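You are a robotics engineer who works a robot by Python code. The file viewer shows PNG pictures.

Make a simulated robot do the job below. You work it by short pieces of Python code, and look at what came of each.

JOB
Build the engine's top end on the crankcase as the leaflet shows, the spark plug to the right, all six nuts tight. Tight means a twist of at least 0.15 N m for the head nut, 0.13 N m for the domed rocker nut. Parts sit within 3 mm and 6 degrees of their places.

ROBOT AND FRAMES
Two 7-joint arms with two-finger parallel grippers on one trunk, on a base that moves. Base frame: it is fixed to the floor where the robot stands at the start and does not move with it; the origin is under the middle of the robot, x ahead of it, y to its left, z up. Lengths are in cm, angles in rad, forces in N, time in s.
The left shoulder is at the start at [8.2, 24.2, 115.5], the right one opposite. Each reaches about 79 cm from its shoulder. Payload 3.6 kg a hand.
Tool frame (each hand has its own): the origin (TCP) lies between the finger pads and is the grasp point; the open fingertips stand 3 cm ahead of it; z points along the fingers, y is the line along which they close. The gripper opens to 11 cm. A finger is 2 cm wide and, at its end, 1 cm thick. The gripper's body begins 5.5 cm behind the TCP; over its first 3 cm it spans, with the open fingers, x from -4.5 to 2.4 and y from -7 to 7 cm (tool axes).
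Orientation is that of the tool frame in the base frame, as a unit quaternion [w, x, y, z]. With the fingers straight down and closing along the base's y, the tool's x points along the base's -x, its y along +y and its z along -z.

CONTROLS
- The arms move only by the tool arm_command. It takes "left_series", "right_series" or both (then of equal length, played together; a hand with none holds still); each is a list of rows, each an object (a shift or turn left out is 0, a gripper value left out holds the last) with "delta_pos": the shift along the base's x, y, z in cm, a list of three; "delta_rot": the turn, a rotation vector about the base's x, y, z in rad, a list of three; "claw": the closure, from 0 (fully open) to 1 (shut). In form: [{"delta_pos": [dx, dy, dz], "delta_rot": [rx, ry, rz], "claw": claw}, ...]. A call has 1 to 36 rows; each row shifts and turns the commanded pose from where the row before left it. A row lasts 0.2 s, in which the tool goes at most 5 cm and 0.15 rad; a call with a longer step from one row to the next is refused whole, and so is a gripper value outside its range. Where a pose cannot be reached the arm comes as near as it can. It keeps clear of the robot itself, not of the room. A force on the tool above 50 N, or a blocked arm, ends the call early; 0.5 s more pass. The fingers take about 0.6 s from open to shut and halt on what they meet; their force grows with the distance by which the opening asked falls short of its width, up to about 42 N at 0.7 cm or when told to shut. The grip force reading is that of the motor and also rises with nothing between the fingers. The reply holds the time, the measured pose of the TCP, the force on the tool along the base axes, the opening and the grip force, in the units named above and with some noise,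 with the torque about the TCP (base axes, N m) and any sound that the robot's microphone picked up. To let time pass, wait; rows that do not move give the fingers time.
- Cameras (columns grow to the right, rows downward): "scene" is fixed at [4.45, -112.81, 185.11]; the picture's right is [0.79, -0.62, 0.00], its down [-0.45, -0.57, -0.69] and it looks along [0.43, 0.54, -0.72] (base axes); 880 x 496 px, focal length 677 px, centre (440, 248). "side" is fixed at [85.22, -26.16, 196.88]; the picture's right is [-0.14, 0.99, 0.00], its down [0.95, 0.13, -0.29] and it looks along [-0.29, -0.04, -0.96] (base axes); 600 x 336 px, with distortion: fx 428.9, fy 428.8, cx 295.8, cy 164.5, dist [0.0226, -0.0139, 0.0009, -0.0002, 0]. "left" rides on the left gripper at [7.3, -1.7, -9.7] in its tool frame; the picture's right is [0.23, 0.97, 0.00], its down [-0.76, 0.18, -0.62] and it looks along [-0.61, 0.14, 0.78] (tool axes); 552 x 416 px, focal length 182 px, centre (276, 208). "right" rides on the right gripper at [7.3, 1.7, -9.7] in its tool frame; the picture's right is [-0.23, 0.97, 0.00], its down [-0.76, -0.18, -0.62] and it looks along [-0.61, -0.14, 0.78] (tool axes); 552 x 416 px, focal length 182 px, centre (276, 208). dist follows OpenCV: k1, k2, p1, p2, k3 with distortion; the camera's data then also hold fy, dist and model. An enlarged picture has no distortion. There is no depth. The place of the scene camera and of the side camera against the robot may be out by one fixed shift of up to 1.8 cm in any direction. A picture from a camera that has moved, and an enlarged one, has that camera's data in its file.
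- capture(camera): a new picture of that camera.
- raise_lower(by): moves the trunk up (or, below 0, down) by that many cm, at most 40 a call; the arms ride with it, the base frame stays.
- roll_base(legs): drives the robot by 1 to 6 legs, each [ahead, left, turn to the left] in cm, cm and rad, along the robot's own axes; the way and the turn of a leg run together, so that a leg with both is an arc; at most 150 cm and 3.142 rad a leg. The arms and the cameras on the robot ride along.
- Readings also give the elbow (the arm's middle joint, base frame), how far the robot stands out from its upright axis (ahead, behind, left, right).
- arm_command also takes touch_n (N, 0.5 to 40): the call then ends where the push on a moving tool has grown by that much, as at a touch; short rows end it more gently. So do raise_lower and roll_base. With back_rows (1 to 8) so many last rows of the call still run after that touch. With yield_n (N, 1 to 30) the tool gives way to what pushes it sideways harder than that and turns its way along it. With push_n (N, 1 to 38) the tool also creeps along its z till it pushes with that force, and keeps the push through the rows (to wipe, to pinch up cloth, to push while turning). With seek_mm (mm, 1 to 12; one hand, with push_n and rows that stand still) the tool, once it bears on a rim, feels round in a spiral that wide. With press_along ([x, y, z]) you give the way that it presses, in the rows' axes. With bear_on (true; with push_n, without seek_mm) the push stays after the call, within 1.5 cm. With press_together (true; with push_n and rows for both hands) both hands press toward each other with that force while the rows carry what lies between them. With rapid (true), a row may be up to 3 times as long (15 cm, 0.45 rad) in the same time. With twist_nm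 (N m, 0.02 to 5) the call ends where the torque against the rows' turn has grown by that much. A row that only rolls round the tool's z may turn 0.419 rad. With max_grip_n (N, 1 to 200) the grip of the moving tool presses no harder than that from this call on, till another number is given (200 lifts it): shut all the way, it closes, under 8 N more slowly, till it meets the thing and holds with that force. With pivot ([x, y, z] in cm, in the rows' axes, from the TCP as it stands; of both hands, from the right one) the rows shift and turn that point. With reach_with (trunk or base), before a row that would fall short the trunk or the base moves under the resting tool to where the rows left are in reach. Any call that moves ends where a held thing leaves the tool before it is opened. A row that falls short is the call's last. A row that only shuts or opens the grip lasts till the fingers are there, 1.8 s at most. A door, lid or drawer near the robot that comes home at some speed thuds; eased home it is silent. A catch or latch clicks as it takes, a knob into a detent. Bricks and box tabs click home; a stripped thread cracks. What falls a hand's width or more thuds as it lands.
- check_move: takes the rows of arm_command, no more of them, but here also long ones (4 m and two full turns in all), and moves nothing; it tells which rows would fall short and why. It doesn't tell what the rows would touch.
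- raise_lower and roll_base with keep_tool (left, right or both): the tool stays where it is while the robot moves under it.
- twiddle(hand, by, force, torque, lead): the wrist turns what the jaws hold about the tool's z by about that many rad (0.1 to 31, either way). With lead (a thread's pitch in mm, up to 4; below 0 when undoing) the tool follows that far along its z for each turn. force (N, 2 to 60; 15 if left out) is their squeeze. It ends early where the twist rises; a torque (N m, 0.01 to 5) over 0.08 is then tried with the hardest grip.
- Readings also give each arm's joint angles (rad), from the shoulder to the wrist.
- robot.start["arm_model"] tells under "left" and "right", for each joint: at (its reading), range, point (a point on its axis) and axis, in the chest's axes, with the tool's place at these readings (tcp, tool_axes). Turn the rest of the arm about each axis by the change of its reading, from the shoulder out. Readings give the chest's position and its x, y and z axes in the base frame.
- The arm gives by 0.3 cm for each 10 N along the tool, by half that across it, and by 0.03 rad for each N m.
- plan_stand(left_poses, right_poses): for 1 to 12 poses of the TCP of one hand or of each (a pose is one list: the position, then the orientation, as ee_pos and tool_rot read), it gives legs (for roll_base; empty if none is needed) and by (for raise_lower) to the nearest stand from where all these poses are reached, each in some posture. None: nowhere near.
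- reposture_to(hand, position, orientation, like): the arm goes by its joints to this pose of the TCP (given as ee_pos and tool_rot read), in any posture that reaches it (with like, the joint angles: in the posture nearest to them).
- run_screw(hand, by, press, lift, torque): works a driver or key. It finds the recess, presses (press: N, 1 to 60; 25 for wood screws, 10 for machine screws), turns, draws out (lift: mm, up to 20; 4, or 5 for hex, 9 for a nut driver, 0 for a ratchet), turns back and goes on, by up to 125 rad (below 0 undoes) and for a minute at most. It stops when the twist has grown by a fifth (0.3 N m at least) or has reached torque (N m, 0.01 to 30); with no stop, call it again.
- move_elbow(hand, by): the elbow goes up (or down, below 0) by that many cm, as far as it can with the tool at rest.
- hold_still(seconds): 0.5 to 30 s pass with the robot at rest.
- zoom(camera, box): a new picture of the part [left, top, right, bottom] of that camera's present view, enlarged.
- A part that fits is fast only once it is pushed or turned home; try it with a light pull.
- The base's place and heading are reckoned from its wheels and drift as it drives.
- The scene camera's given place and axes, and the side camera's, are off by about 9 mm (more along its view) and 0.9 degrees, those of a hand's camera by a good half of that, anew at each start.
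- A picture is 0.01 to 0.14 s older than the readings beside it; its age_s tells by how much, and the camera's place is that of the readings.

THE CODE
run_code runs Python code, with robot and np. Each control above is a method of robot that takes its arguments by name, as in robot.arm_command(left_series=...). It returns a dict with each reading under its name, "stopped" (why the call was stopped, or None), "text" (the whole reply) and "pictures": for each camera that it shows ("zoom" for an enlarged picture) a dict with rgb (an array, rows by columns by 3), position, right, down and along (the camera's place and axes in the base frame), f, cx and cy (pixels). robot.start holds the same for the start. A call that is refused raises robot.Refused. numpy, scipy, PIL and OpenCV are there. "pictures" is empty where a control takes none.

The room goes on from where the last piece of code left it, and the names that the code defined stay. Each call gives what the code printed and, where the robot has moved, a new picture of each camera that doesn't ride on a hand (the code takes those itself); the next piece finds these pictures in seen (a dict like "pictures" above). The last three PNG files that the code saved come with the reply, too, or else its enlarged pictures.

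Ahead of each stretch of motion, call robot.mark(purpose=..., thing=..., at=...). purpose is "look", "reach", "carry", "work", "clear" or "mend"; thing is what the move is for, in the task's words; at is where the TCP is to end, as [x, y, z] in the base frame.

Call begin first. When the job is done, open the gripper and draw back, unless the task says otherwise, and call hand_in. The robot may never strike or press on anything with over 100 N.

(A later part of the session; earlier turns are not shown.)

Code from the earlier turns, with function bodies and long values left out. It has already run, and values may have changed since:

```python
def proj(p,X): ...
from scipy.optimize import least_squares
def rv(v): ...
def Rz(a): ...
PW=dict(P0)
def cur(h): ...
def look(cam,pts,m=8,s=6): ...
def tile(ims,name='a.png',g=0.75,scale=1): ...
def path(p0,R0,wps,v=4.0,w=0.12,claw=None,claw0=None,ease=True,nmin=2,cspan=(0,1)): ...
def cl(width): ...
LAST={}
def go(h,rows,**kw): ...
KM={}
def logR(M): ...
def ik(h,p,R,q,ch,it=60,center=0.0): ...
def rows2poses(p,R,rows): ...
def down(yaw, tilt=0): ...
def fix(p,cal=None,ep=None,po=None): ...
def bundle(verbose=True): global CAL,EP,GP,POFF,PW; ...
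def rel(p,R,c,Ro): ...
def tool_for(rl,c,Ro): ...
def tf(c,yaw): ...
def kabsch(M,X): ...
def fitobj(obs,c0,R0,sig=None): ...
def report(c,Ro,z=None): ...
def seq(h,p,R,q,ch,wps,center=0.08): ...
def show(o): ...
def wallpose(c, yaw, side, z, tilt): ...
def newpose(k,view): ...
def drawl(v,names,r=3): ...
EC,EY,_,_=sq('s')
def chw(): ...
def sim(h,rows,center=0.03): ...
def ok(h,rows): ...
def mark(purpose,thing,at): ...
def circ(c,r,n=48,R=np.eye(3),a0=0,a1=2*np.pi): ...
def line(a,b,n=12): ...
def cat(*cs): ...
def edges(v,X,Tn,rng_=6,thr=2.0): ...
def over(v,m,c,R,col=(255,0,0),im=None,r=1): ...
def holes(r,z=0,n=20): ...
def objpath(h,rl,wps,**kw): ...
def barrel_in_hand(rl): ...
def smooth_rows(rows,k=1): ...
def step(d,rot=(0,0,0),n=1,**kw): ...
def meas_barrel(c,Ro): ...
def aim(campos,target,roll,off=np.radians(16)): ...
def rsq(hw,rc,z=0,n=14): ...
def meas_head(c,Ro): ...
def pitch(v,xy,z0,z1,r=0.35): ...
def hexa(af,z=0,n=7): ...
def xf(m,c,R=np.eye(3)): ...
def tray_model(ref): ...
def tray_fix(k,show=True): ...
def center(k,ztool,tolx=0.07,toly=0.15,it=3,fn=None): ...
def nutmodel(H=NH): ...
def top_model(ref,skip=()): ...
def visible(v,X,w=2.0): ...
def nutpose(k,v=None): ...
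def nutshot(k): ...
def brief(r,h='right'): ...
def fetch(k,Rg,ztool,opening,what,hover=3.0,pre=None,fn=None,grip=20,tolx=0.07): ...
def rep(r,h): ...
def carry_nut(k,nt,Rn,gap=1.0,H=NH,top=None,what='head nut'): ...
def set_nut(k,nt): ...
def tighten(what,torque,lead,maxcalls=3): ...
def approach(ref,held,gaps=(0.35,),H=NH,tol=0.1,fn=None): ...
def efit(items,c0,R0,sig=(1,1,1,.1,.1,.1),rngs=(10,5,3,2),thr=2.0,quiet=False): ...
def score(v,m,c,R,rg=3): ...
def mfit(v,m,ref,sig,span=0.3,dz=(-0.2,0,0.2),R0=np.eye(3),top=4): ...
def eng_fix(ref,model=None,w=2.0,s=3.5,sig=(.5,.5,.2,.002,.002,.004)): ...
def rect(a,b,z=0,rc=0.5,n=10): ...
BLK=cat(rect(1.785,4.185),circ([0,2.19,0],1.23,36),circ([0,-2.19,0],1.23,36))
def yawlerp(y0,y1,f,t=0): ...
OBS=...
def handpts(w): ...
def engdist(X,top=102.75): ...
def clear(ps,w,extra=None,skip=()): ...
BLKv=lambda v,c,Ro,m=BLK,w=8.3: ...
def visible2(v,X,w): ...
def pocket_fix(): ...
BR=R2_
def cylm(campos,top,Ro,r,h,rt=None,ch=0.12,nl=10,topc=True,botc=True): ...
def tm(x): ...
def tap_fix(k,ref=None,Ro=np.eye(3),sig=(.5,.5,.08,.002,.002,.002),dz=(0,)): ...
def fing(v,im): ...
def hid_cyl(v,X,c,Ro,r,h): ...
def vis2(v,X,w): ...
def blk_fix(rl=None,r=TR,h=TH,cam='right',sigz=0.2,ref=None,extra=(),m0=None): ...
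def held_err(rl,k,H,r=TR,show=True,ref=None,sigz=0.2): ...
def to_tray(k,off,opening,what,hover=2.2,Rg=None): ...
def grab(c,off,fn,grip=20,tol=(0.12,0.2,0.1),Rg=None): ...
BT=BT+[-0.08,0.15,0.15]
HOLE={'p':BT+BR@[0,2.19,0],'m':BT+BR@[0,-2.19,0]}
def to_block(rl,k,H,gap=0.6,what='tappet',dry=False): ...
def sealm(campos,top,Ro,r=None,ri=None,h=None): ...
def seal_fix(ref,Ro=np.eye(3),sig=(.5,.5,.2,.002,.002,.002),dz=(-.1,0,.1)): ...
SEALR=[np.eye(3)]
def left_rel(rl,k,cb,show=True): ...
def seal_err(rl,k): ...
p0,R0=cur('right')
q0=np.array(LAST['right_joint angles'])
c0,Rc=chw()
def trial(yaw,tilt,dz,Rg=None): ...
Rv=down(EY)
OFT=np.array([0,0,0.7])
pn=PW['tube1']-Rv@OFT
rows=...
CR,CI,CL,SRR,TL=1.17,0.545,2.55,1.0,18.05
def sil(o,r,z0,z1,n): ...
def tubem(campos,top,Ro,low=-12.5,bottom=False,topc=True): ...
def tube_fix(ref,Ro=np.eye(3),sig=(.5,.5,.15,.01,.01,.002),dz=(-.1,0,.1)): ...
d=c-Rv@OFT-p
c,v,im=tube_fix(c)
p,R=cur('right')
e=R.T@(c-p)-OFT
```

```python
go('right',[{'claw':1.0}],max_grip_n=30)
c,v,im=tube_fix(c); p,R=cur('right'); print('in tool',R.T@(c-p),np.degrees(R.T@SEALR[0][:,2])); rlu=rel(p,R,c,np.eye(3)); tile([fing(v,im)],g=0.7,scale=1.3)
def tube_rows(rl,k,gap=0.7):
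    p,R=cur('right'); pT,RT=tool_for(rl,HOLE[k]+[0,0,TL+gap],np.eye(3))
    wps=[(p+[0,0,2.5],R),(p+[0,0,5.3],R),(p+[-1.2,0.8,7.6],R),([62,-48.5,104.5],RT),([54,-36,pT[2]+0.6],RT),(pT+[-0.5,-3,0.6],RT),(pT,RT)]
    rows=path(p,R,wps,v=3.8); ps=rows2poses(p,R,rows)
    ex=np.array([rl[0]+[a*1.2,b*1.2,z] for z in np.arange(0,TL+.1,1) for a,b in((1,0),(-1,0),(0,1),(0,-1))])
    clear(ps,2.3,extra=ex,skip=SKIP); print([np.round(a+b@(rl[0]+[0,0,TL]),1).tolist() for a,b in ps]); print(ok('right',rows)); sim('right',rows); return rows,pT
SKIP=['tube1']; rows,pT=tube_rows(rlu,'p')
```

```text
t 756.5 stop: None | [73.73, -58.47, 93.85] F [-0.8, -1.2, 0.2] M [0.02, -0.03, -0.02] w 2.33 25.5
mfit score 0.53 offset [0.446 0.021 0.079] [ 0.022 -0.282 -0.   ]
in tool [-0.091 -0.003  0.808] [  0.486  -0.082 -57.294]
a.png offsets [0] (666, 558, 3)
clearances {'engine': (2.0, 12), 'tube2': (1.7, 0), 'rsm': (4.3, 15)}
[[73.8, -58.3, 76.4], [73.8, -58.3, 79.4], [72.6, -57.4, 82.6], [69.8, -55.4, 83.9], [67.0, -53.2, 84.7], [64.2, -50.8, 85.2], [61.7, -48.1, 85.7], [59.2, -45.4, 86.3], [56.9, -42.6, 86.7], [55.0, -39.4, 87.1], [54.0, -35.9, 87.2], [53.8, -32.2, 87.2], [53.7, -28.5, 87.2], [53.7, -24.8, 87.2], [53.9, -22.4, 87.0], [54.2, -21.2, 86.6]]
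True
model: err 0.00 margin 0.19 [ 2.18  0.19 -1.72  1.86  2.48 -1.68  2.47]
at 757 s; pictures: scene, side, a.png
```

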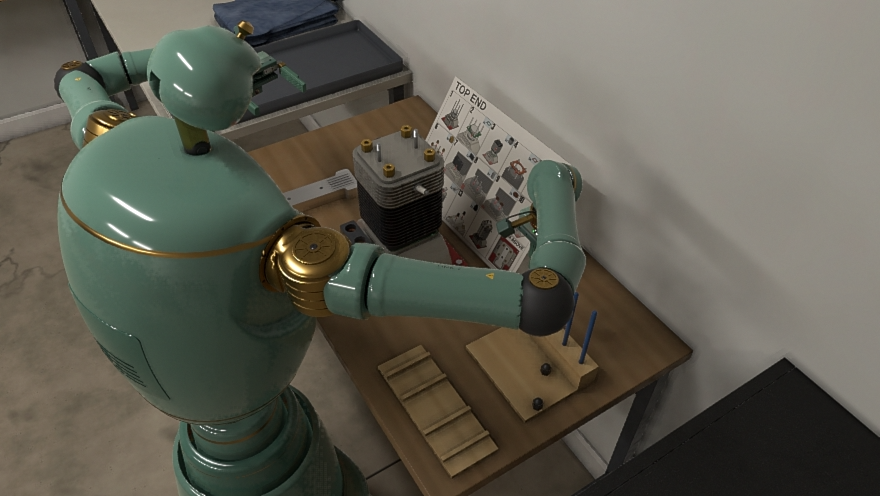

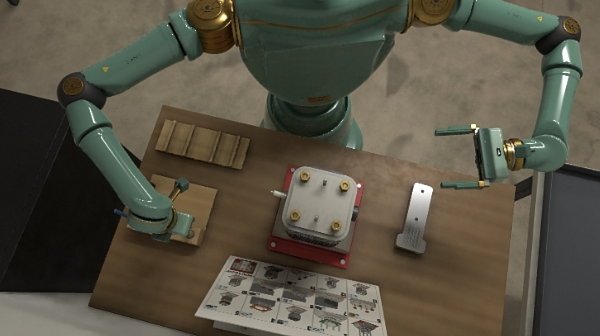

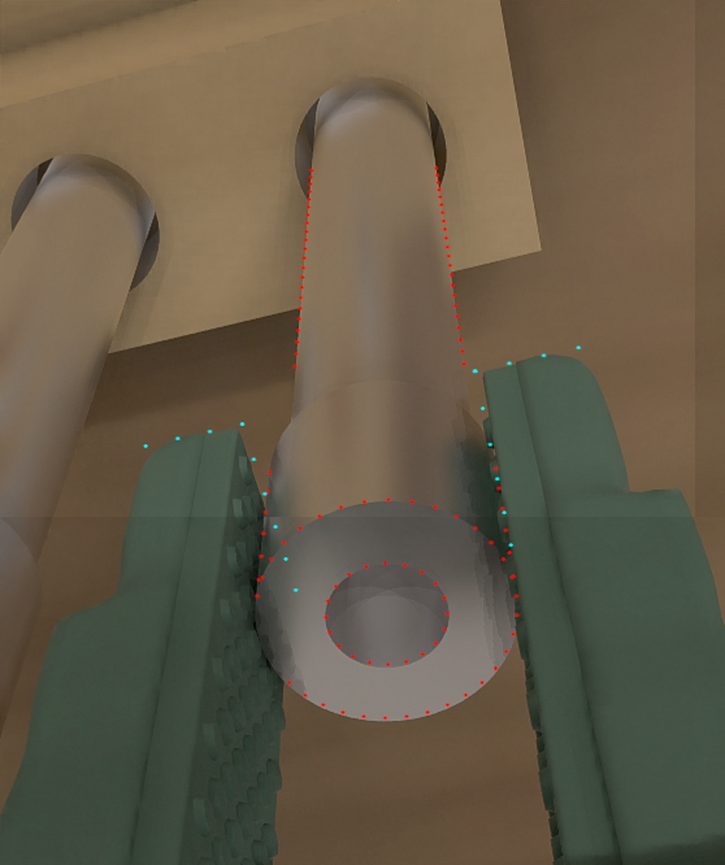

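```python
rlu=(np.array([-0.03,0,0.76]),rlu[1])
def tube_rows(rl,k,gap=0.7):
    p,R=cur('right'); pT,RT=tool_for(rl,HOLE[k]+[0,0,TL+gap],np.eye(3))
    pre=sum([step([0,0,z]) for z in(0.8,1.5,2.0,2.2)],[]); p1=p+[0,0,6.5]
    wps=[(p1+[-1.5,1.0,2.0],R),([62,-48.5,105],RT),([54,-36,pT[2]+0.7],RT),(pT+[-0.5,-3,0.7],RT),(pT,RT)]
    rows=pre+path(p1,R,wps,v=3.8); ps=rows2poses(p,R,rows)
    ex=np.array([rl[0]+[a*1.2,b*1.2,z] for z in np.arange(0,TL+.1,1) for a,b in((1,0),(-1,0),(0,1),(0,-1))])
    assert clear(ps,2.3,extra=ex,skip=SKIP)>0.5; assert ok('right',rows); return rows,pT
rows,pT=tube_rows(rlu,'p'); mark('carry','tube',pT-[0,0,2.0]); go('right',rows)
p,R=cur('right'); c,Ro=p+R@rlu[0],R@rlu[1]
v=look('right',np.vstack([BT+BLK[0]@BR.T,p+R@[-1.3,0,0.7]]),14,6); vl=look('left',np.vstack([BT+BLK[0]@BR.T,c]),8,6)
tile([v,over(v,tubem(fix(v)['position'],c,Ro,low=-14,bottom=True),c,Ro,(0,255,255),over(v,BLK,BT,BR)),vl,over(vl,tubem(fix(vl)['position'],c,Ro,low=-14,bottom=True),c,Ro,(0,255,255),over(vl,BLK,BT,BR))],g=0.6,scale=1.2)
```

```text
clearances {'engine': (2.0, 14), 'tube2': (1.3, 0), 'rsm': (4.2, 18)}
t 760.7 stop: None | [54.12, -21.22, 105.3] F [0.0, -0.1, -1.0] M [-0.02, -0.04, 0.01] w 2.33 25.4
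a.png offsets [   0  516 1032 1308] (756, 1584, 3)
at 761 s; pictures: scene, side, a.png
```

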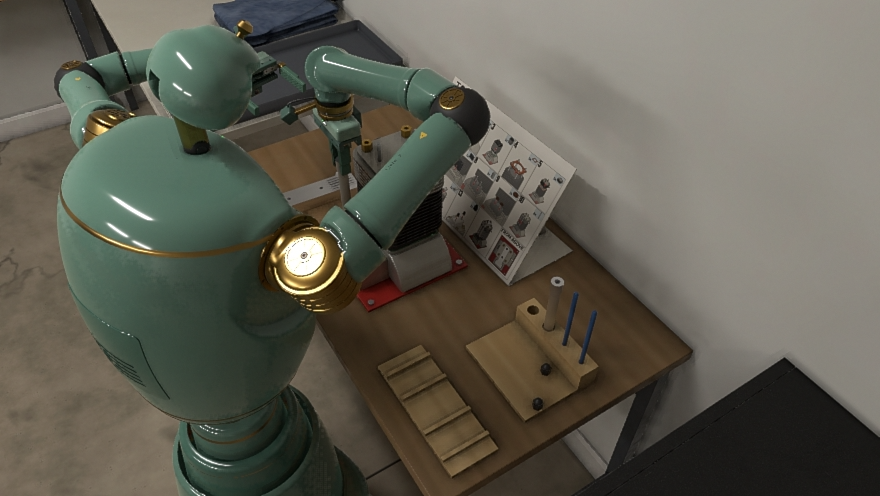

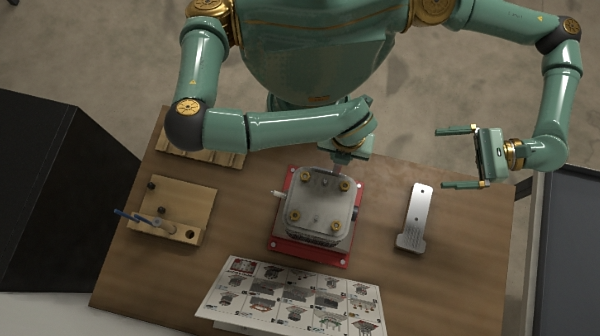

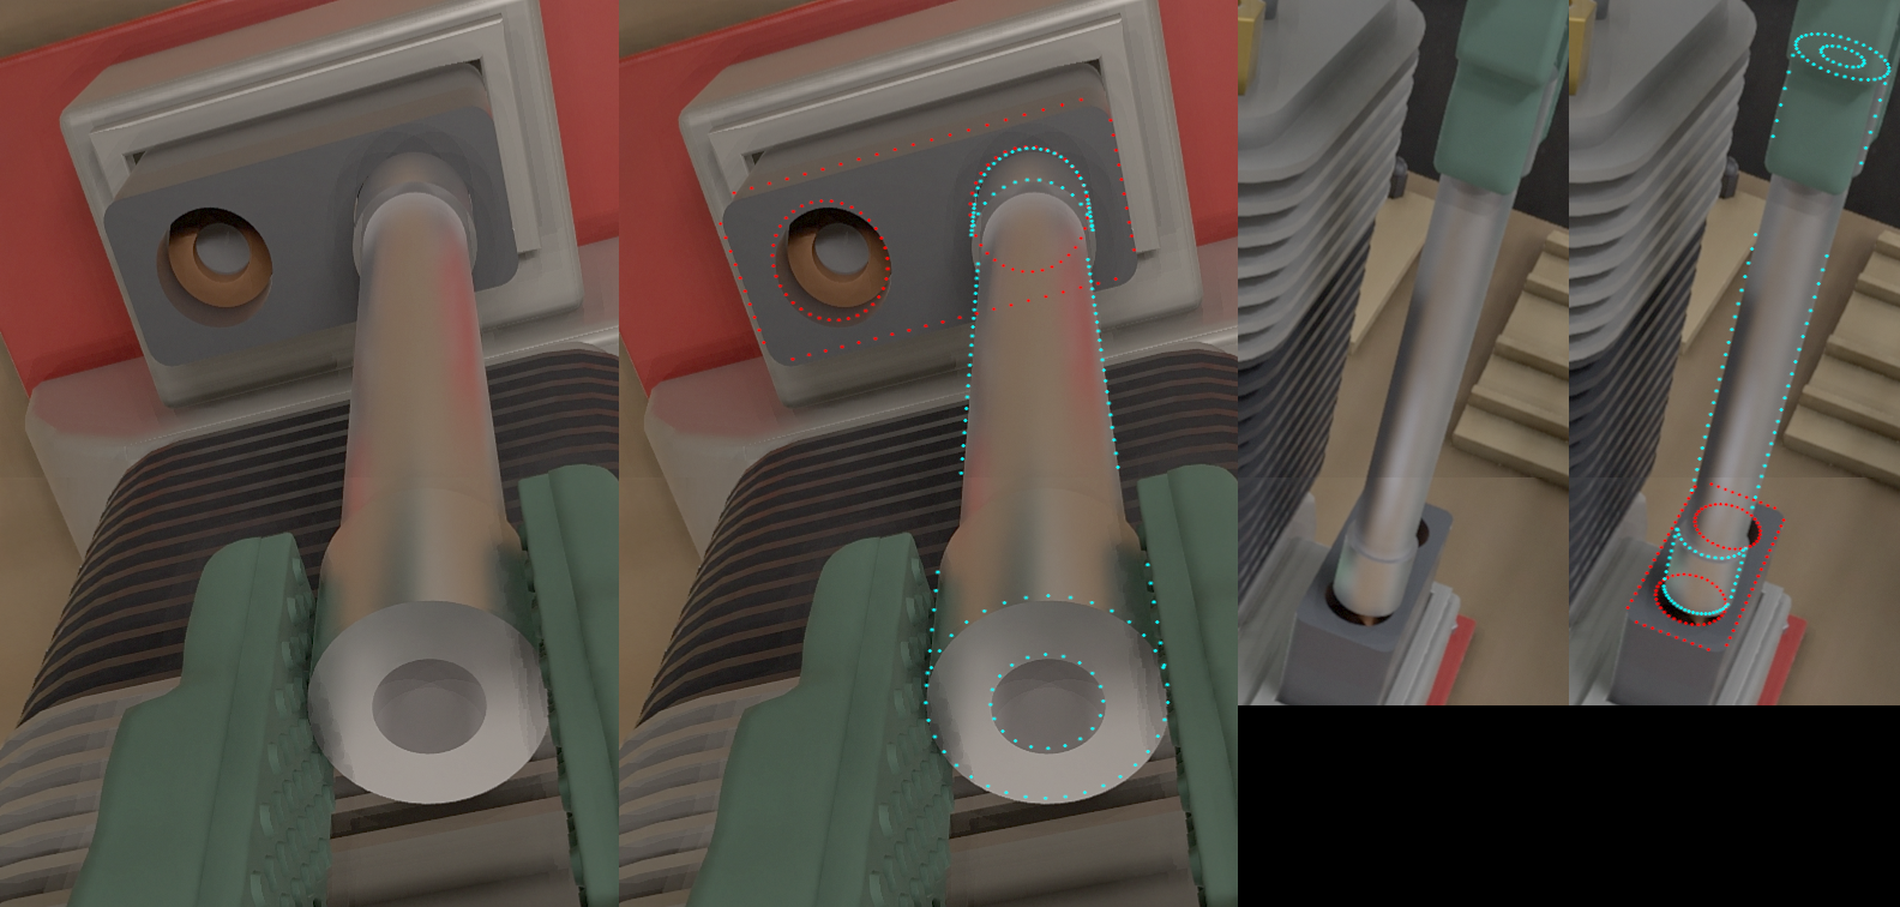

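```python
def shift_view(v,dc):
    """a picture whose camera is moved so that the block appears at BT"""
    return dict(v,_dc=dc)
def foot_views(c,Ro,L,r,hid=()):
    out=[]
    for cam in('right','left'):
        X=BT+BLK[0]@BR.T; v=look(cam,np.vstack([X,c-Ro[:,2]*3]),10 if cam=='right' else 8,6)
        k=~hid_cyl(v,X,c,Ro,r+0.1,L+0.1)&vis2(v,X,LAST['right_gripper_width'])
        for c2,L2 in hid: k&=~hid_cyl(v,X,c2,np.eye(3),CR+0.1,L2)
        m=(BLK[0][k],BLK[1][k]); cb,Rb_=mfit(v,m,BT,(.5,.5,.1,.002,.002,.005),R0=BR,dz=(0,),span=0.35)
        out.append((v,cb-BT,over(v,m,cb,Rb_)))
    return out
p,R=cur('right'); c,Ro=p+R@rlu[0],R@rlu[1]
FV=foot_views(c,Ro,TL,CR)
def footm(campos,bot,Ro,cl_=2.2,sr=SRR,cr=CR,up=12.5):
    o=Ro.T@(campos-bot); a=np.arctan2(o[1],o[0])
    return cat(sil(o,sr,cl_+2.2,up,22),sil(o,cr,0.15,cl_-0.1,10),circ([0,0,0],cr,26,a0=a-1.35,a1=a+1.45),circ([0,0,cl_],cr,18,a0=a-1.4,a1=a+1.5))
def foot_fit(FV,bot,Ro,free=False,par=(2.2,1.0,1.17),fm=footm,rngs=(6,4,3,2),up=12.5):
    x=np.array([0,0,0,0,0,*par]); x0=x.copy(); sg=np.array([.3,.3,.3,.02,.02]+([.5,.1,.03] if free else [1e-4]*3))
    def pts(x,v,dc):
        Rr=rv([x[3],x[4],0])@Ro; b=bot+x[:3]+dc; m=fm(fix(v)['position'],b,Rr,*x[5:],up=up); return b+m[0]@Rr.T,m[1]@Rr.T
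    for rg in rngs:
        E=[edges(v,*pts(x,v,dc),rg,1.5) for v,dc,_ in FV]; fs=max(.6,rg/5)
        def res(x):
            r=np.concatenate([(((proj(fix(v),pts(x,v,dc)[0])-e[0])*e[1]).sum(1))[e[2]] for (v,dc,_),e in zip(FV,E)])
            return np.concatenate([np.sign(r)*fs*np.sqrt(np.log1p((r/fs)**2)),(x-x0)/sg])
        s=least_squares(res,x,x_scale=sg); x=s.x
    r=s.fun[:-8]; print('foot fit n',len(r),'med %.2f'%np.median(np.abs(r)),'inl %.2f'%(np.abs(r)<.7).mean(),'par',x[5:])
    ims=[]
    for v,dc,im in FV:
        im=over(v,(pts(x,v,dc)[0],None),np.zeros(3),np.eye(3),(0,255,255),im.copy()); ims.append(im)
    return bot+x[:3],rv([x[3],x[4],0])@Ro,ims
b0=c-Ro[:,2]*TL-FV[0][1]
b,Rb2,ims=foot_fit(FV,b0,Ro,free=True); print('hole - foot',Rz(-EY)@(HOLE['p']-b),'lean',np.degrees(Rz(-EY)@Rb2[:,2])[:2],'prior',Rz(-EY)@(HOLE['p']-b0),np.degrees(Rz(-EY)@Ro[:,2])[:2])
tile([ims[0][:330],ims[1][-330:]],g=0.6,scale=2.4)
```

```text
mfit score 0.83 offset [0.136 0.023 0.063] [-0.008 -0.009  0.05 ]
mfit score 0.92 offset [-0.017  0.019 -0.031] [ 0.009 -0.001  0.061]
foot fit n 155 med 0.13 inl 0.97 par [2.423 0.998 1.189]
hole - foot [ 0.185 -0.047 -0.558] lean [-0.157  0.164] prior [ 0.276 -0.041 -0.554] [-0.131  0.183]
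a.png offsets [  0 468] (330, 720, 3)
at 761 s; pictures: a.png
```

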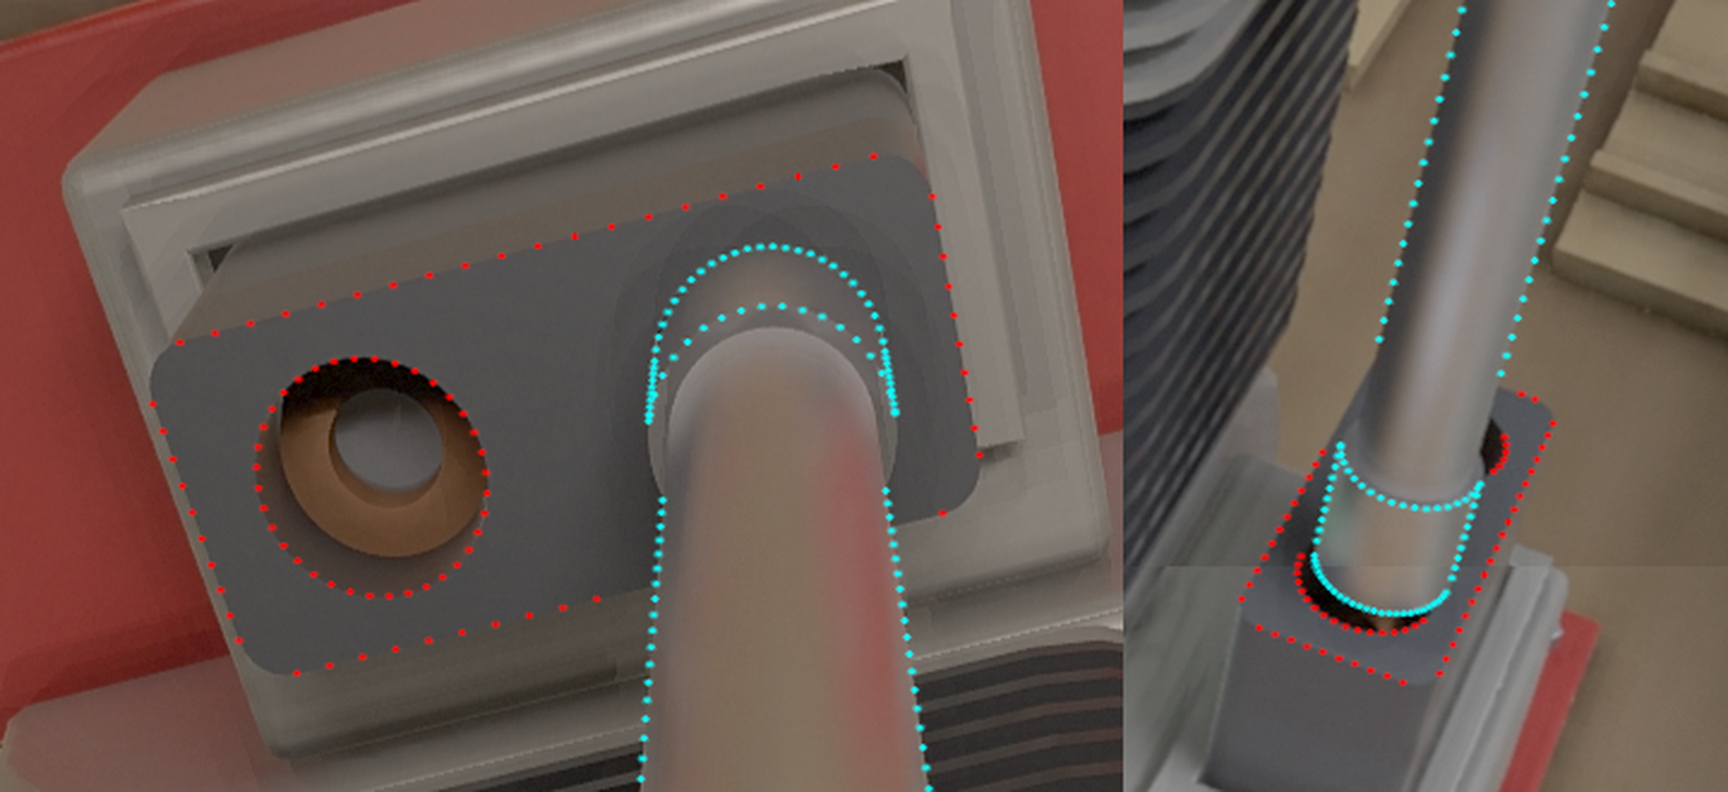

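```python
TP=(2.42,1.0,1.189)
p,R=cur('right'); rlf=rel(p,R,b+FV[0][1],Rb2)     # foot in the tool
def tube_err(k,hid=(),show=True):
    p,R=cur('right'); bt,Ro=p+R@rlf[0],R@rlf[1]; c=bt+Ro[:,2]*TL
    FV=foot_views(c,Ro,TL,CR,hid); b0=bt-FV[0][1]
    b,Rb2,ims=foot_fit(FV,b0,Ro,par=TP); e=HOLE[k]-b
    print('hole - foot',Rz(-EY)@e,'lean',np.degrees(Rz(-EY)@Rb2[:,2])[:2],'prior',Rz(-EY)@(HOLE[k]-b0))
    if show: tile([ims[0][:330],ims[1][-330:]],g=0.6,scale=2.2)
    return e,Rb2
e=HOLE['p']-b
go('right',step([e[0]*.75,e[1]*.75,e[2]+0.17])+[{},{}]); e,Rb2=tube_err('p')
if np.hypot(e[0],e[1])>0.04:
    go('right',step([e[0]*.8,e[1]*.8,min(0,e[2]+0.1)])+[{},{}]); e,Rb2=tube_err('p')
```

```text
t 761.4 stop: None | [54.38, -21.19, 104.98] F [0.6, 0.0, -1.2] M [-0.01, -0.04, 0.0] w 2.33 24.9
mfit score 0.91 offset [-0.117 -0.127  0.017] [-0.002 -0.009  0.018]
mfit score 0.88 offset [-0.015  0.031 -0.026] [ 0.011 -0.003  0.082]
foot fit n 178 med 0.18 inl 0.99 par [2.42  1.    1.189]
hole - foot [-0.013 -0.022 -0.185] lean [-0.093 -0.055] prior [-0.024 -0.015 -0.158]
a.png offsets [  0 468] (330, 714, 3)
at 761 s; pictures: scene, side, a.png
```

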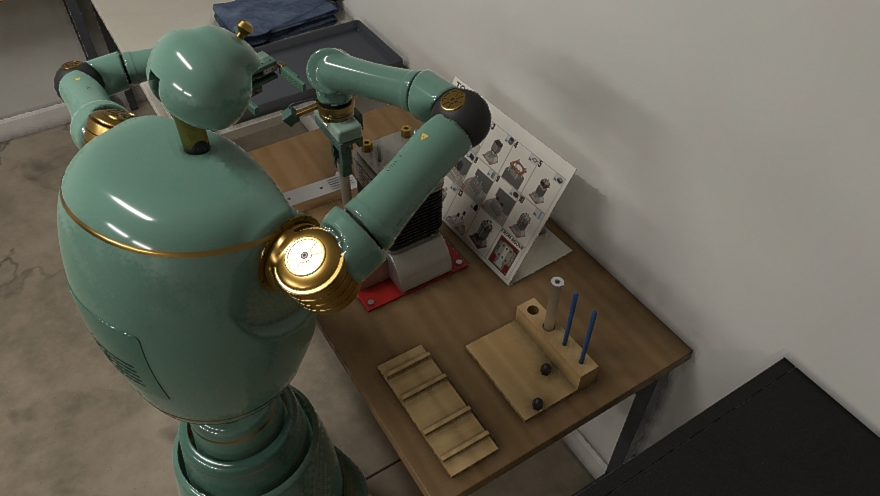

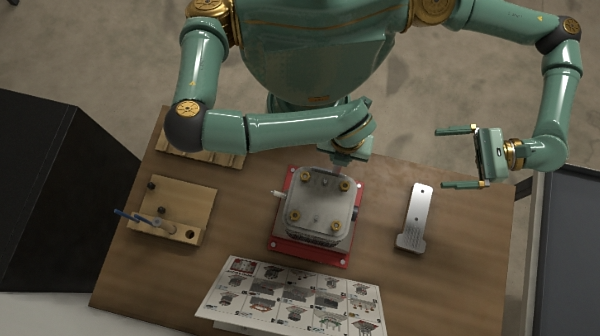

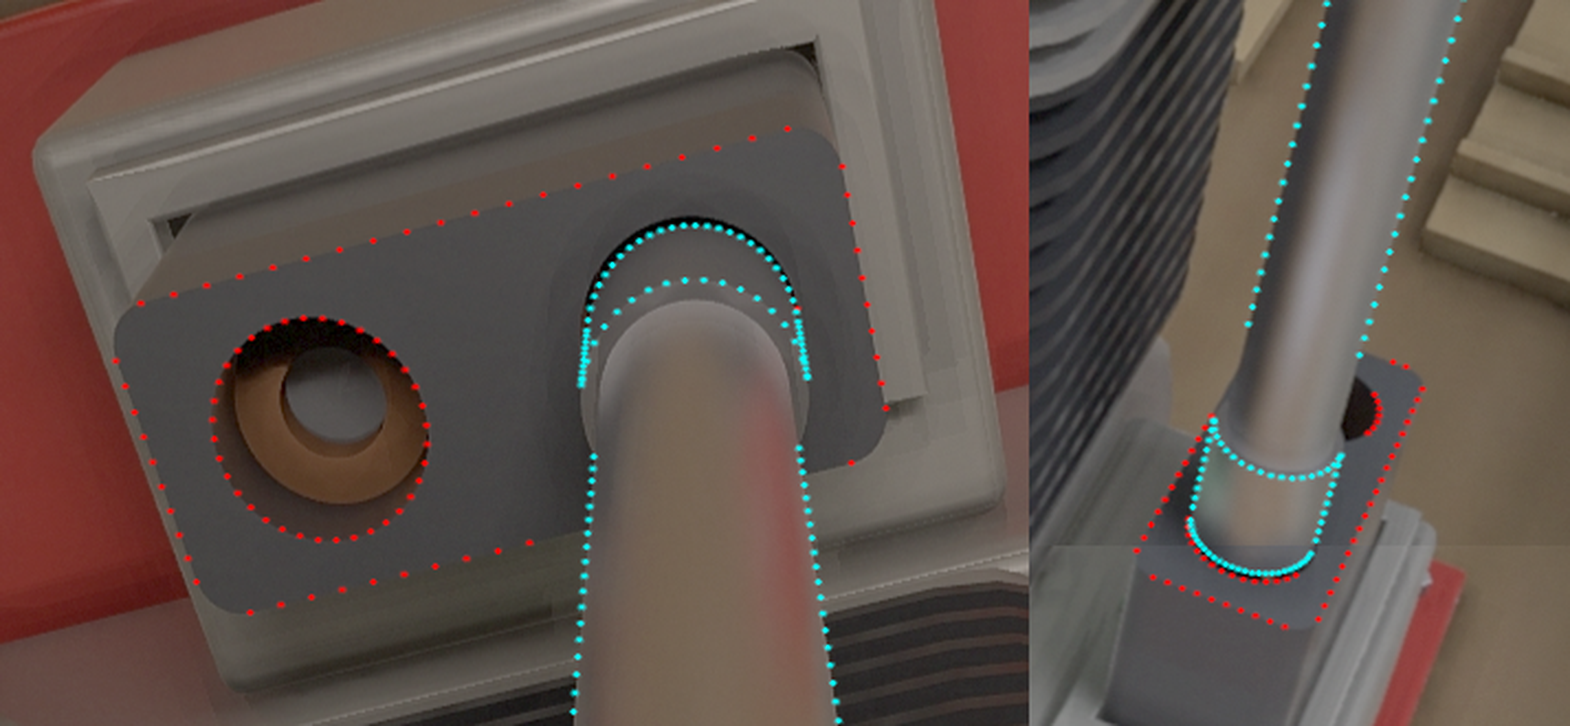

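```python
z0=cur('right')[0][2]
r=go('right',step([e[0]*.5,e[1]*.5,-0.12])+step([0,0,-0.3],n=2)+step([0,0,-1.0],n=4)+step([0,0,-0.3],n=3),touch_n=3)
print('went',cur('right')[0][2]-z0); e,Rb2=tube_err('p')
```

```text
t 762.7 stop: stopped in row 4 (right hand): the force on the tool changed by as much as was asked; the commanded pose now lies on the row's line, as far along as the tool got | [54.39, -21.27, 104.76] F [0.3, 0.9, -1.7] M [0.01, 0.02, -0.03] w 2.33 25.7
went -0.03122292822250472
mfit score 0.83 offset [ 0.11  -0.076  0.125] [-0.014 -0.008  0.064]
mfit score 0.81 offset [-0.016  0.069 -0.016] [ 0.006 -0.     0.09 ]
foot fit n 161 med 0.20 inl 0.95 par [2.42  1.    1.189]
hole - foot [ 0.017 -0.013 -0.002] lean [-0.162  0.037] prior [ 0.019 -0.017 -0.019]
a.png offsets [  0 468] (330, 708, 3)
at 763 s; pictures: scene, side, a.png
```

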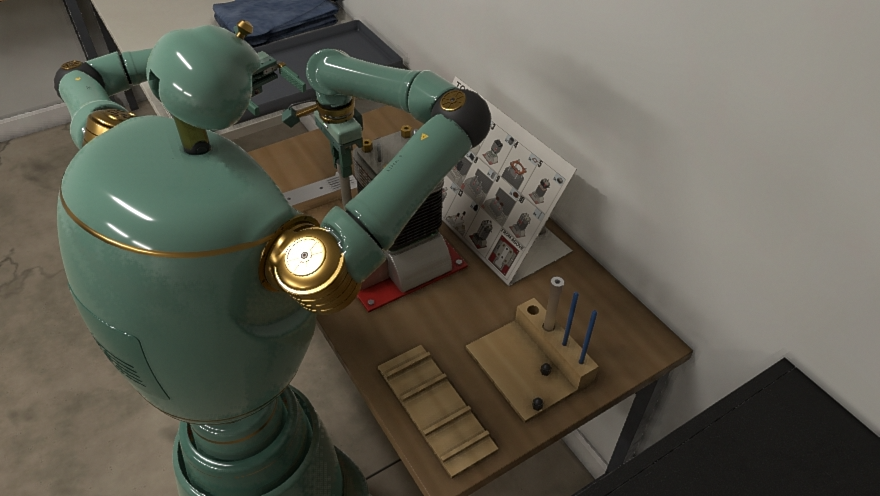

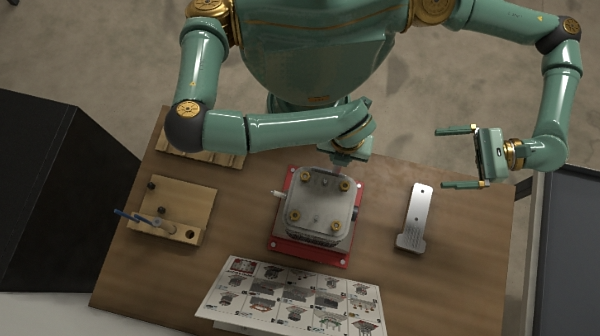

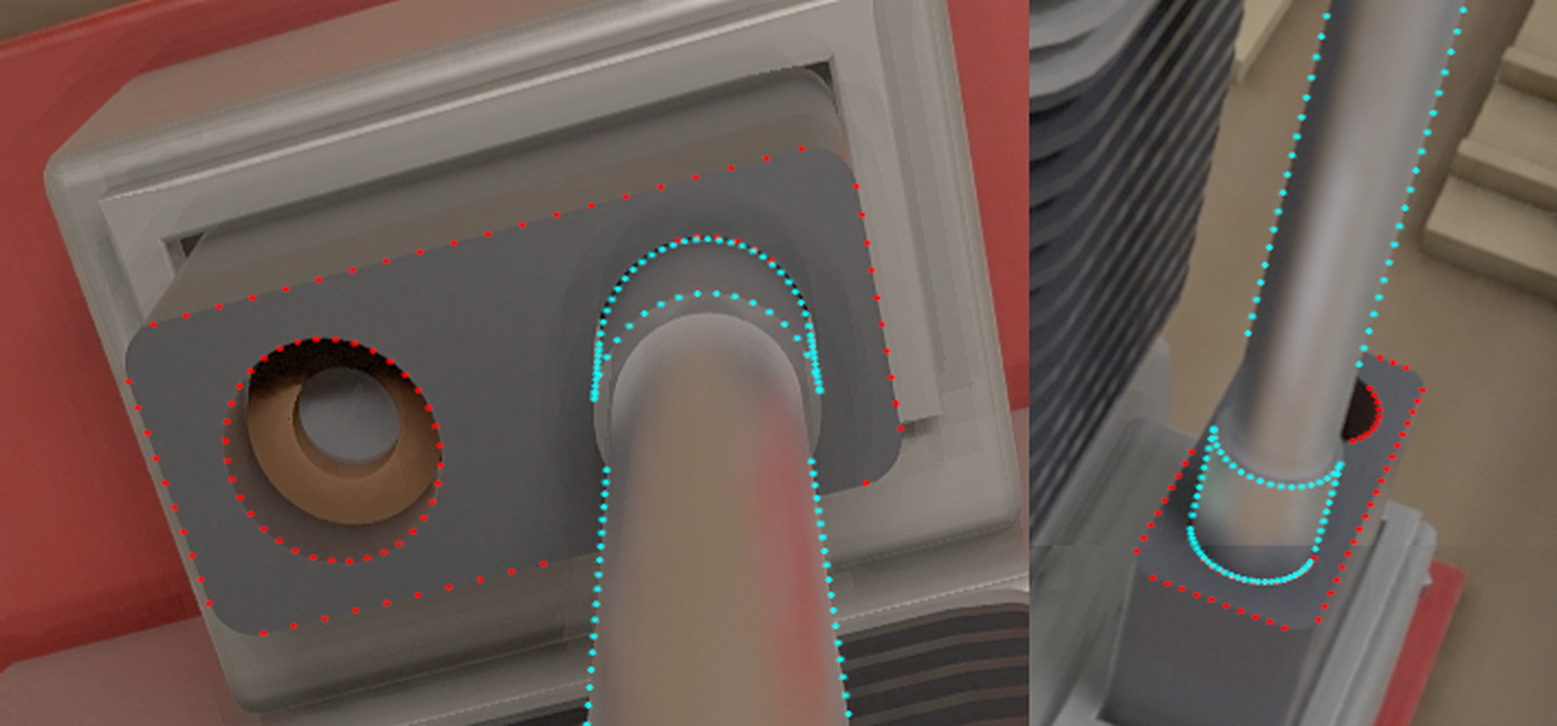

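```python
r=go('right',step([e[0],e[1],-0.03])+step([0,0,-0.15],n=3)+step([0,0,-0.9],n=5)+step([0,0,-0.45],n=4),touch_n=4)
e,Rb2=tube_err('p')
```

```text
t 766.1 stop: stopped in row 13 (right hand): the force on the tool changed by as much as was asked; the commanded pose now lies on the row's line, as far along as the tool got | [54.38, -21.24, 103.33] F [-0.2, -0.5, -1.5] M [0.01, 0.05, 0.03] w 2.33 25.2
mfit score 0.76 offset [ 0.038 -0.143  0.007] [-0.004 -0.01   0.076]
mfit score 0.81 offset [-0.027  0.06  -0.017] [ 0.006 -0.002  0.053]
foot fit n 132 med 0.19 inl 0.96 par [2.42  1.    1.189]
hole - foot [-0.034  0.036  1.412] lean [-0.136  0.034] prior [-0.04   0.034  1.424]
a.png offsets [  0 486] (330, 714, 3)
at 766 s; pictures: scene, side, a.png
```

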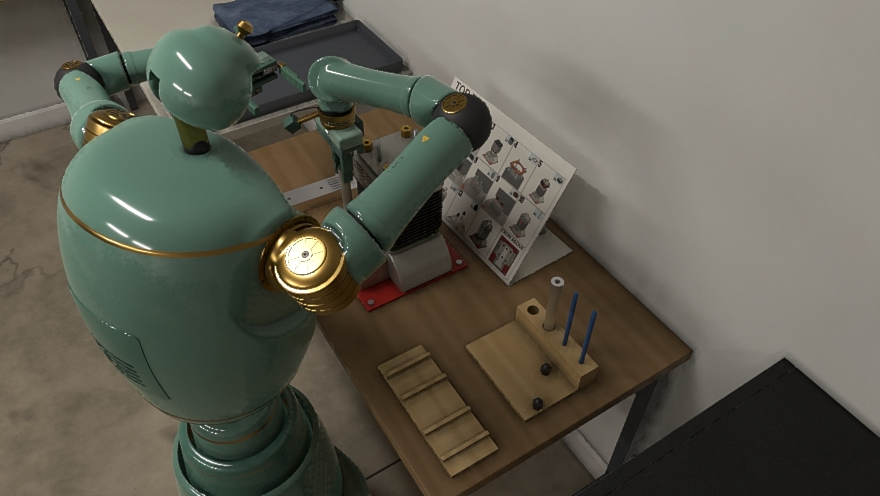

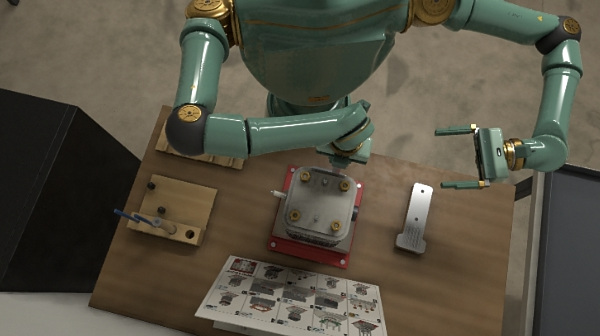

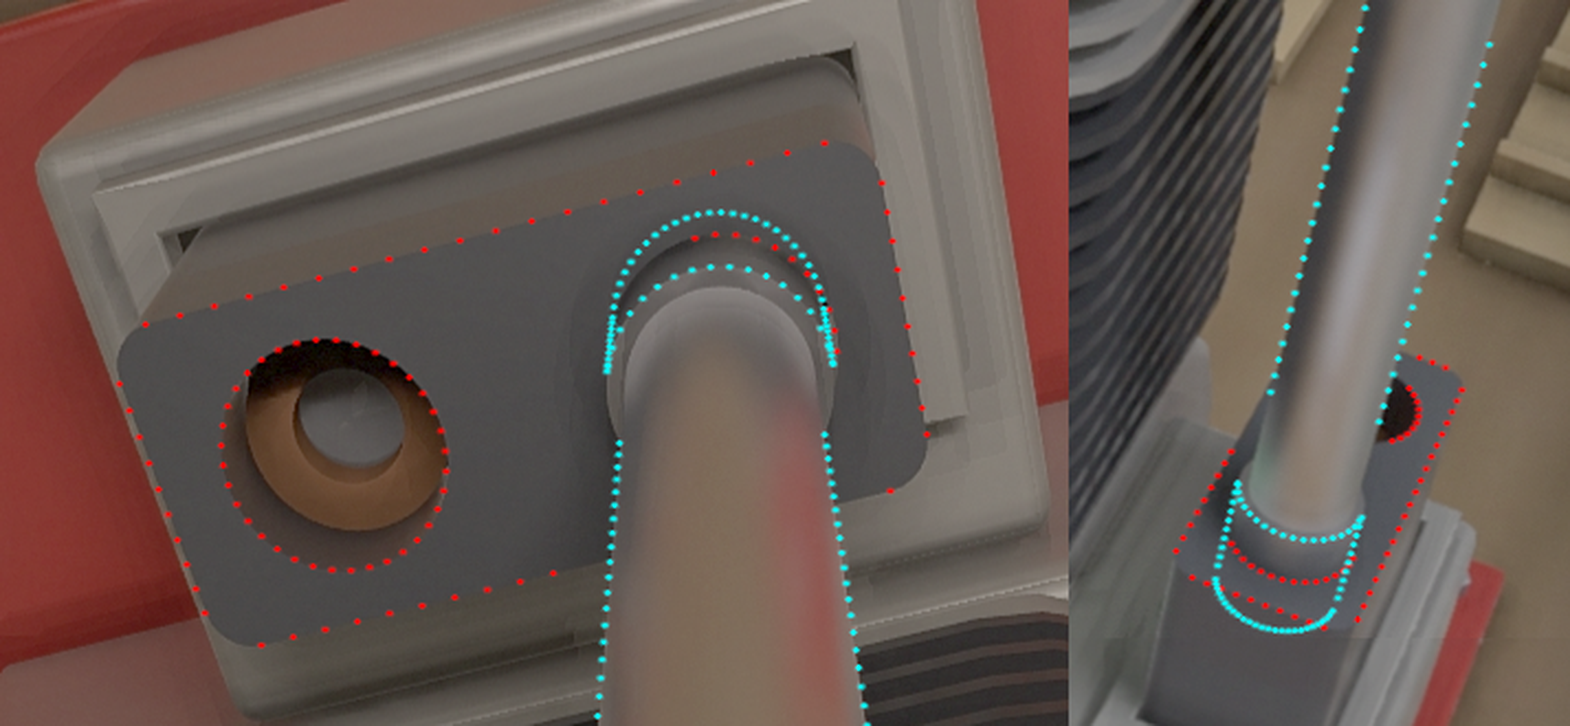

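```python
p,R=cur('right'); mark('clear','tube',p+[0,0,3.6]); go('right',[{'claw':cl(3.5)},{}])
TT={'p':HOLE['p']+[0,0,TL-1.41],'m':HOLE['m']+[0,0,TL-1.41]}
c,v,im=tube_fix(TT['p']); print('tube top - place',c-TT['p']); tile([fing(v,im)],'b.png',g=0.7)
OBS['Tp']=(TT['p']-[0,0,1.0],TT['p']-[0,0,16],1.2); del OBS['tube1']
p,R=cur('right'); pn=PW['tube2']-Rv@OFT
pre=step([0,0,1.0])+step([0,0,1.8]); p1=p+[0,0,2.8]
rows=pre+path(p1,Rv,[(p1+[-0.2,-2,1.3],Rv),([55.5,-36,106],Rv),([64,-52,102],Rv),(pn+[-1,1,4.8],Rv),(pn+[0,0,3.6],Rv)],v=4.2)
assert ok('right',rows); assert clear(rows2poses(p,R,rows)[2:],3.5,skip=('tube2',))>0.5
mark('reach','tube',pn); go('right',rows,max_grip_n=200)
c,v,im=tube_fix(PW['tube2']); p,R=cur('right'); print(R.T@(c-p),np.degrees(R.T@SEALR[0][:,2])); tile([fing(v,im)],g=0.7)
```

```text
t 766.8 stop: None | [54.38, -21.35, 103.29] F [1.1, 0.2, 0.3] M [-0.02, 0.0, 0.01] w 3.5 0.0
mfit score 0.86 offset [-0.011 -0.156  0.069] [-0.156 -0.491  0.   ]
tube top - place [-0.011 -0.156  0.069]
b.png offsets [0] (654, 558, 3)
clearances {'engine': (1.3, 3), 'plug': (5.1, 5), 'rod1': (1.7, 13), 'rsm': (4.9, 1), 'Tp': (1.3, 0)}
t 770.5 stop: None | [72.84, -63.27, 97.46] F [-0.1, -0.2, 0.3] M [0.03, 0.01, 0.01] w 3.5 0.1
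mfit score 0.91 offset [ 0.08  -0.02   0.133] [-0.128 -0.681  0.   ]
[-0.371 -0.061  4.33 ] [  0.905   0.093 -57.289]
a.png offsets [0] (684, 558, 3)
at 770 s; pictures: scene, side, b.png, a.png
```

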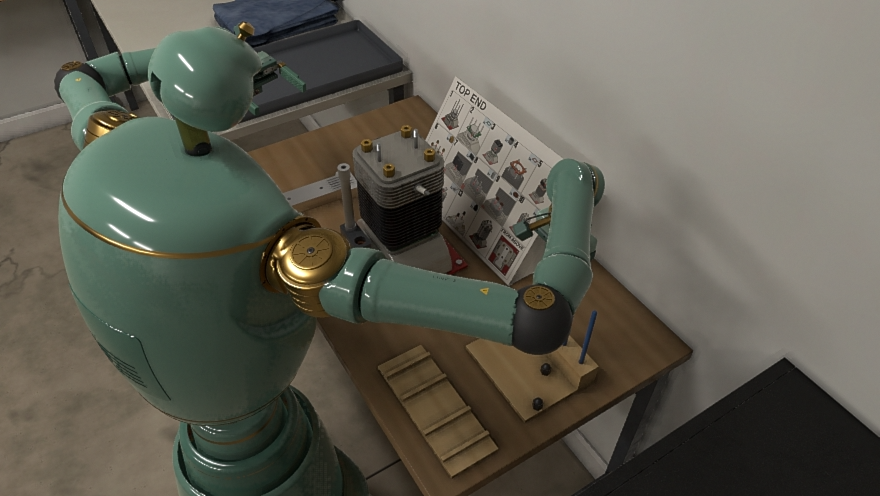

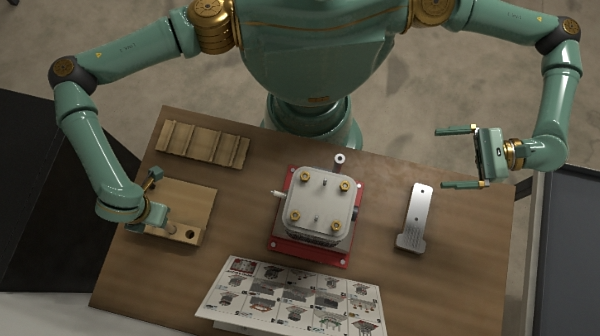

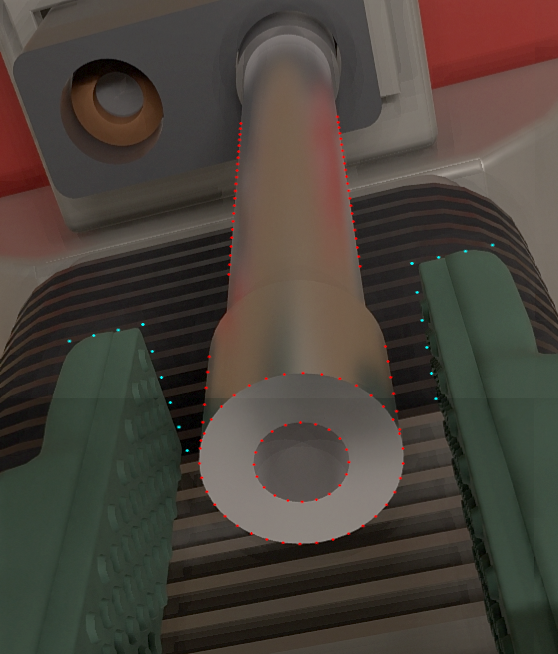

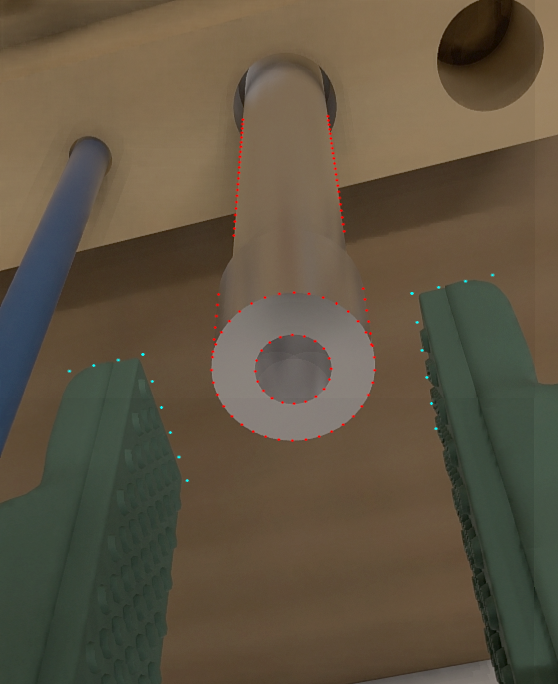

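```python
OFT=np.array([0.05,0,0.7]); d=c-Rv@OFT-p; print(d)
go('right',step([d[0]*.6,d[1]*.6,d[2]*.25],logR(Rv@R.T))+step([d[0]*.2,d[1]*.2,d[2]*.35])+step([0,0,d[2]*.28])+step([0,0,d[2]*.12])+[{}])
p,R=cur('right'); c,v,im=tube_fix(p+R@OFT); p,R=cur('right'); e=R.T@(c-p)-OFT; print('in tool err',e)
if abs(e[0])<0.25 and abs(e[1])<0.13 and abs(e[2])<0.3:
    go('right',[{'claw':1.0}],max_grip_n=30)
    p,R=cur('right'); c,v,im=tube_fix(p+R@(OFT+e*[1,0,1])); p,R=cur('right'); print('in tool',R.T@(c-p)); rlu=rel(p,R,c,np.eye(3))
tile([fing(v,im)],g=0.7)
```

```text
[ 0.396 -0.101 -3.631]
t 771.8 stop: None | [73.25, -63.39, 93.85] F [-0.1, -0.2, -0.4] M [0.01, 0.01, 0.01] w 3.5 0.0
mfit score 0.88 offset [-0.025 -0.026 -0.041] [-0.148 -0.519  0.   ]
in tool err [ 0.023 -0.028  0.041]
t 772.9 stop: None | [73.36, -63.26, 93.75] F [0.3, 0.1, 0.5] M [0.02, 0.02, -0.06] w 2.32 26.7
mfit score 0.83 offset [-0.037  0.018  0.03 ] [-0.426 -0.661 -0.   ]
in tool [0.111 0.014 0.712]
a.png offsets [0] (660, 558, 3)
at 773 s; pictures: scene, side, a.png
```

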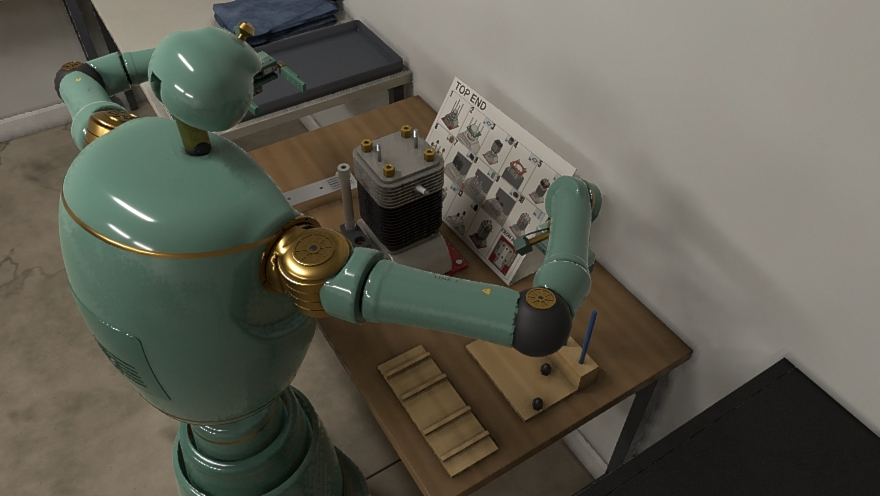

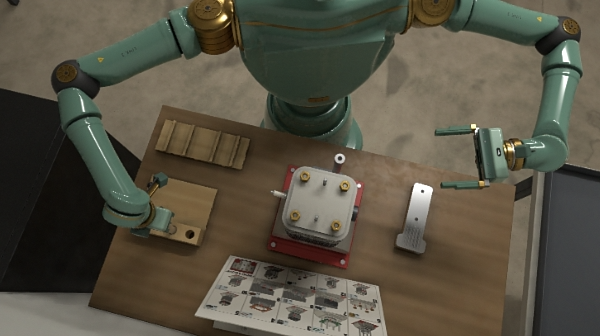

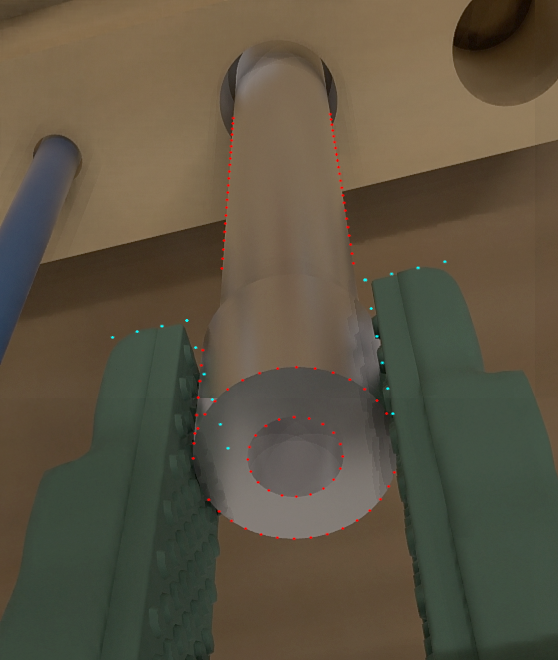

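```python
rlu=(rlu[0]+[-0.1,0,0.12],rlu[1]); SKIP=['tube2']
rows,pT=tube_rows(rlu,'m',gap=0.6); mark('carry','tube',pT-[0,0,2.0]); go('right',rows); del OBS['tube2']
p,R=cur('right'); c,Ro=p+R@rlu[0],R@rlu[1]; HID=[(TT['p'],TL)]
FV=foot_views(c,Ro,TL,CR,HID); b0=c-Ro[:,2]*TL-FV[0][1]
b,Rb2,ims=foot_fit(FV,b0,Ro,par=TP,rngs=(9,6,4,3,2)); e=HOLE['m']-b; print('hole - foot',Rz(-EY)@e,'lean',np.degrees(Rz(-EY)@Rb2[:,2])[:2],'prior',Rz(-EY)@(HOLE['m']-b0),np.degrees(Rz(-EY)@Ro[:,2])[:2])
tile([ims[0][:330],ims[1][-330:]],g=0.6,scale=2.4)
```

```text
clearances {'engine': (2.3, 18), 'rod1': (1.7, 0), 'rsm': (4.2, 18), 'd2': (5.8, 0), 'Tp': (1.2, 18)}
t 777.2 stop: None | [53.66, -25.57, 105.41] F [-0.3, -0.4, -1.2] M [0.01, 0.02, 0.0] w 2.32 27.1
mfit score 0.96 offset [-0.016 -0.088 -0.03 ] [ 0.    -0.002 -0.031]
mfit score 0.88 offset [-0.031  0.045 -0.006] [-0.001  0.002  0.051]
foot fit n 132 med 0.13 inl 0.98 par [2.42  1.    1.189]
hole - foot [ 0.233 -0.02  -0.665] lean [-0.356  0.263] prior [ 0.308 -0.112 -0.628] [ 0.108 -0.002]
a.png offsets [  0 474] (330, 756, 3)
at 777 s; pictures: scene, side, a.png
```

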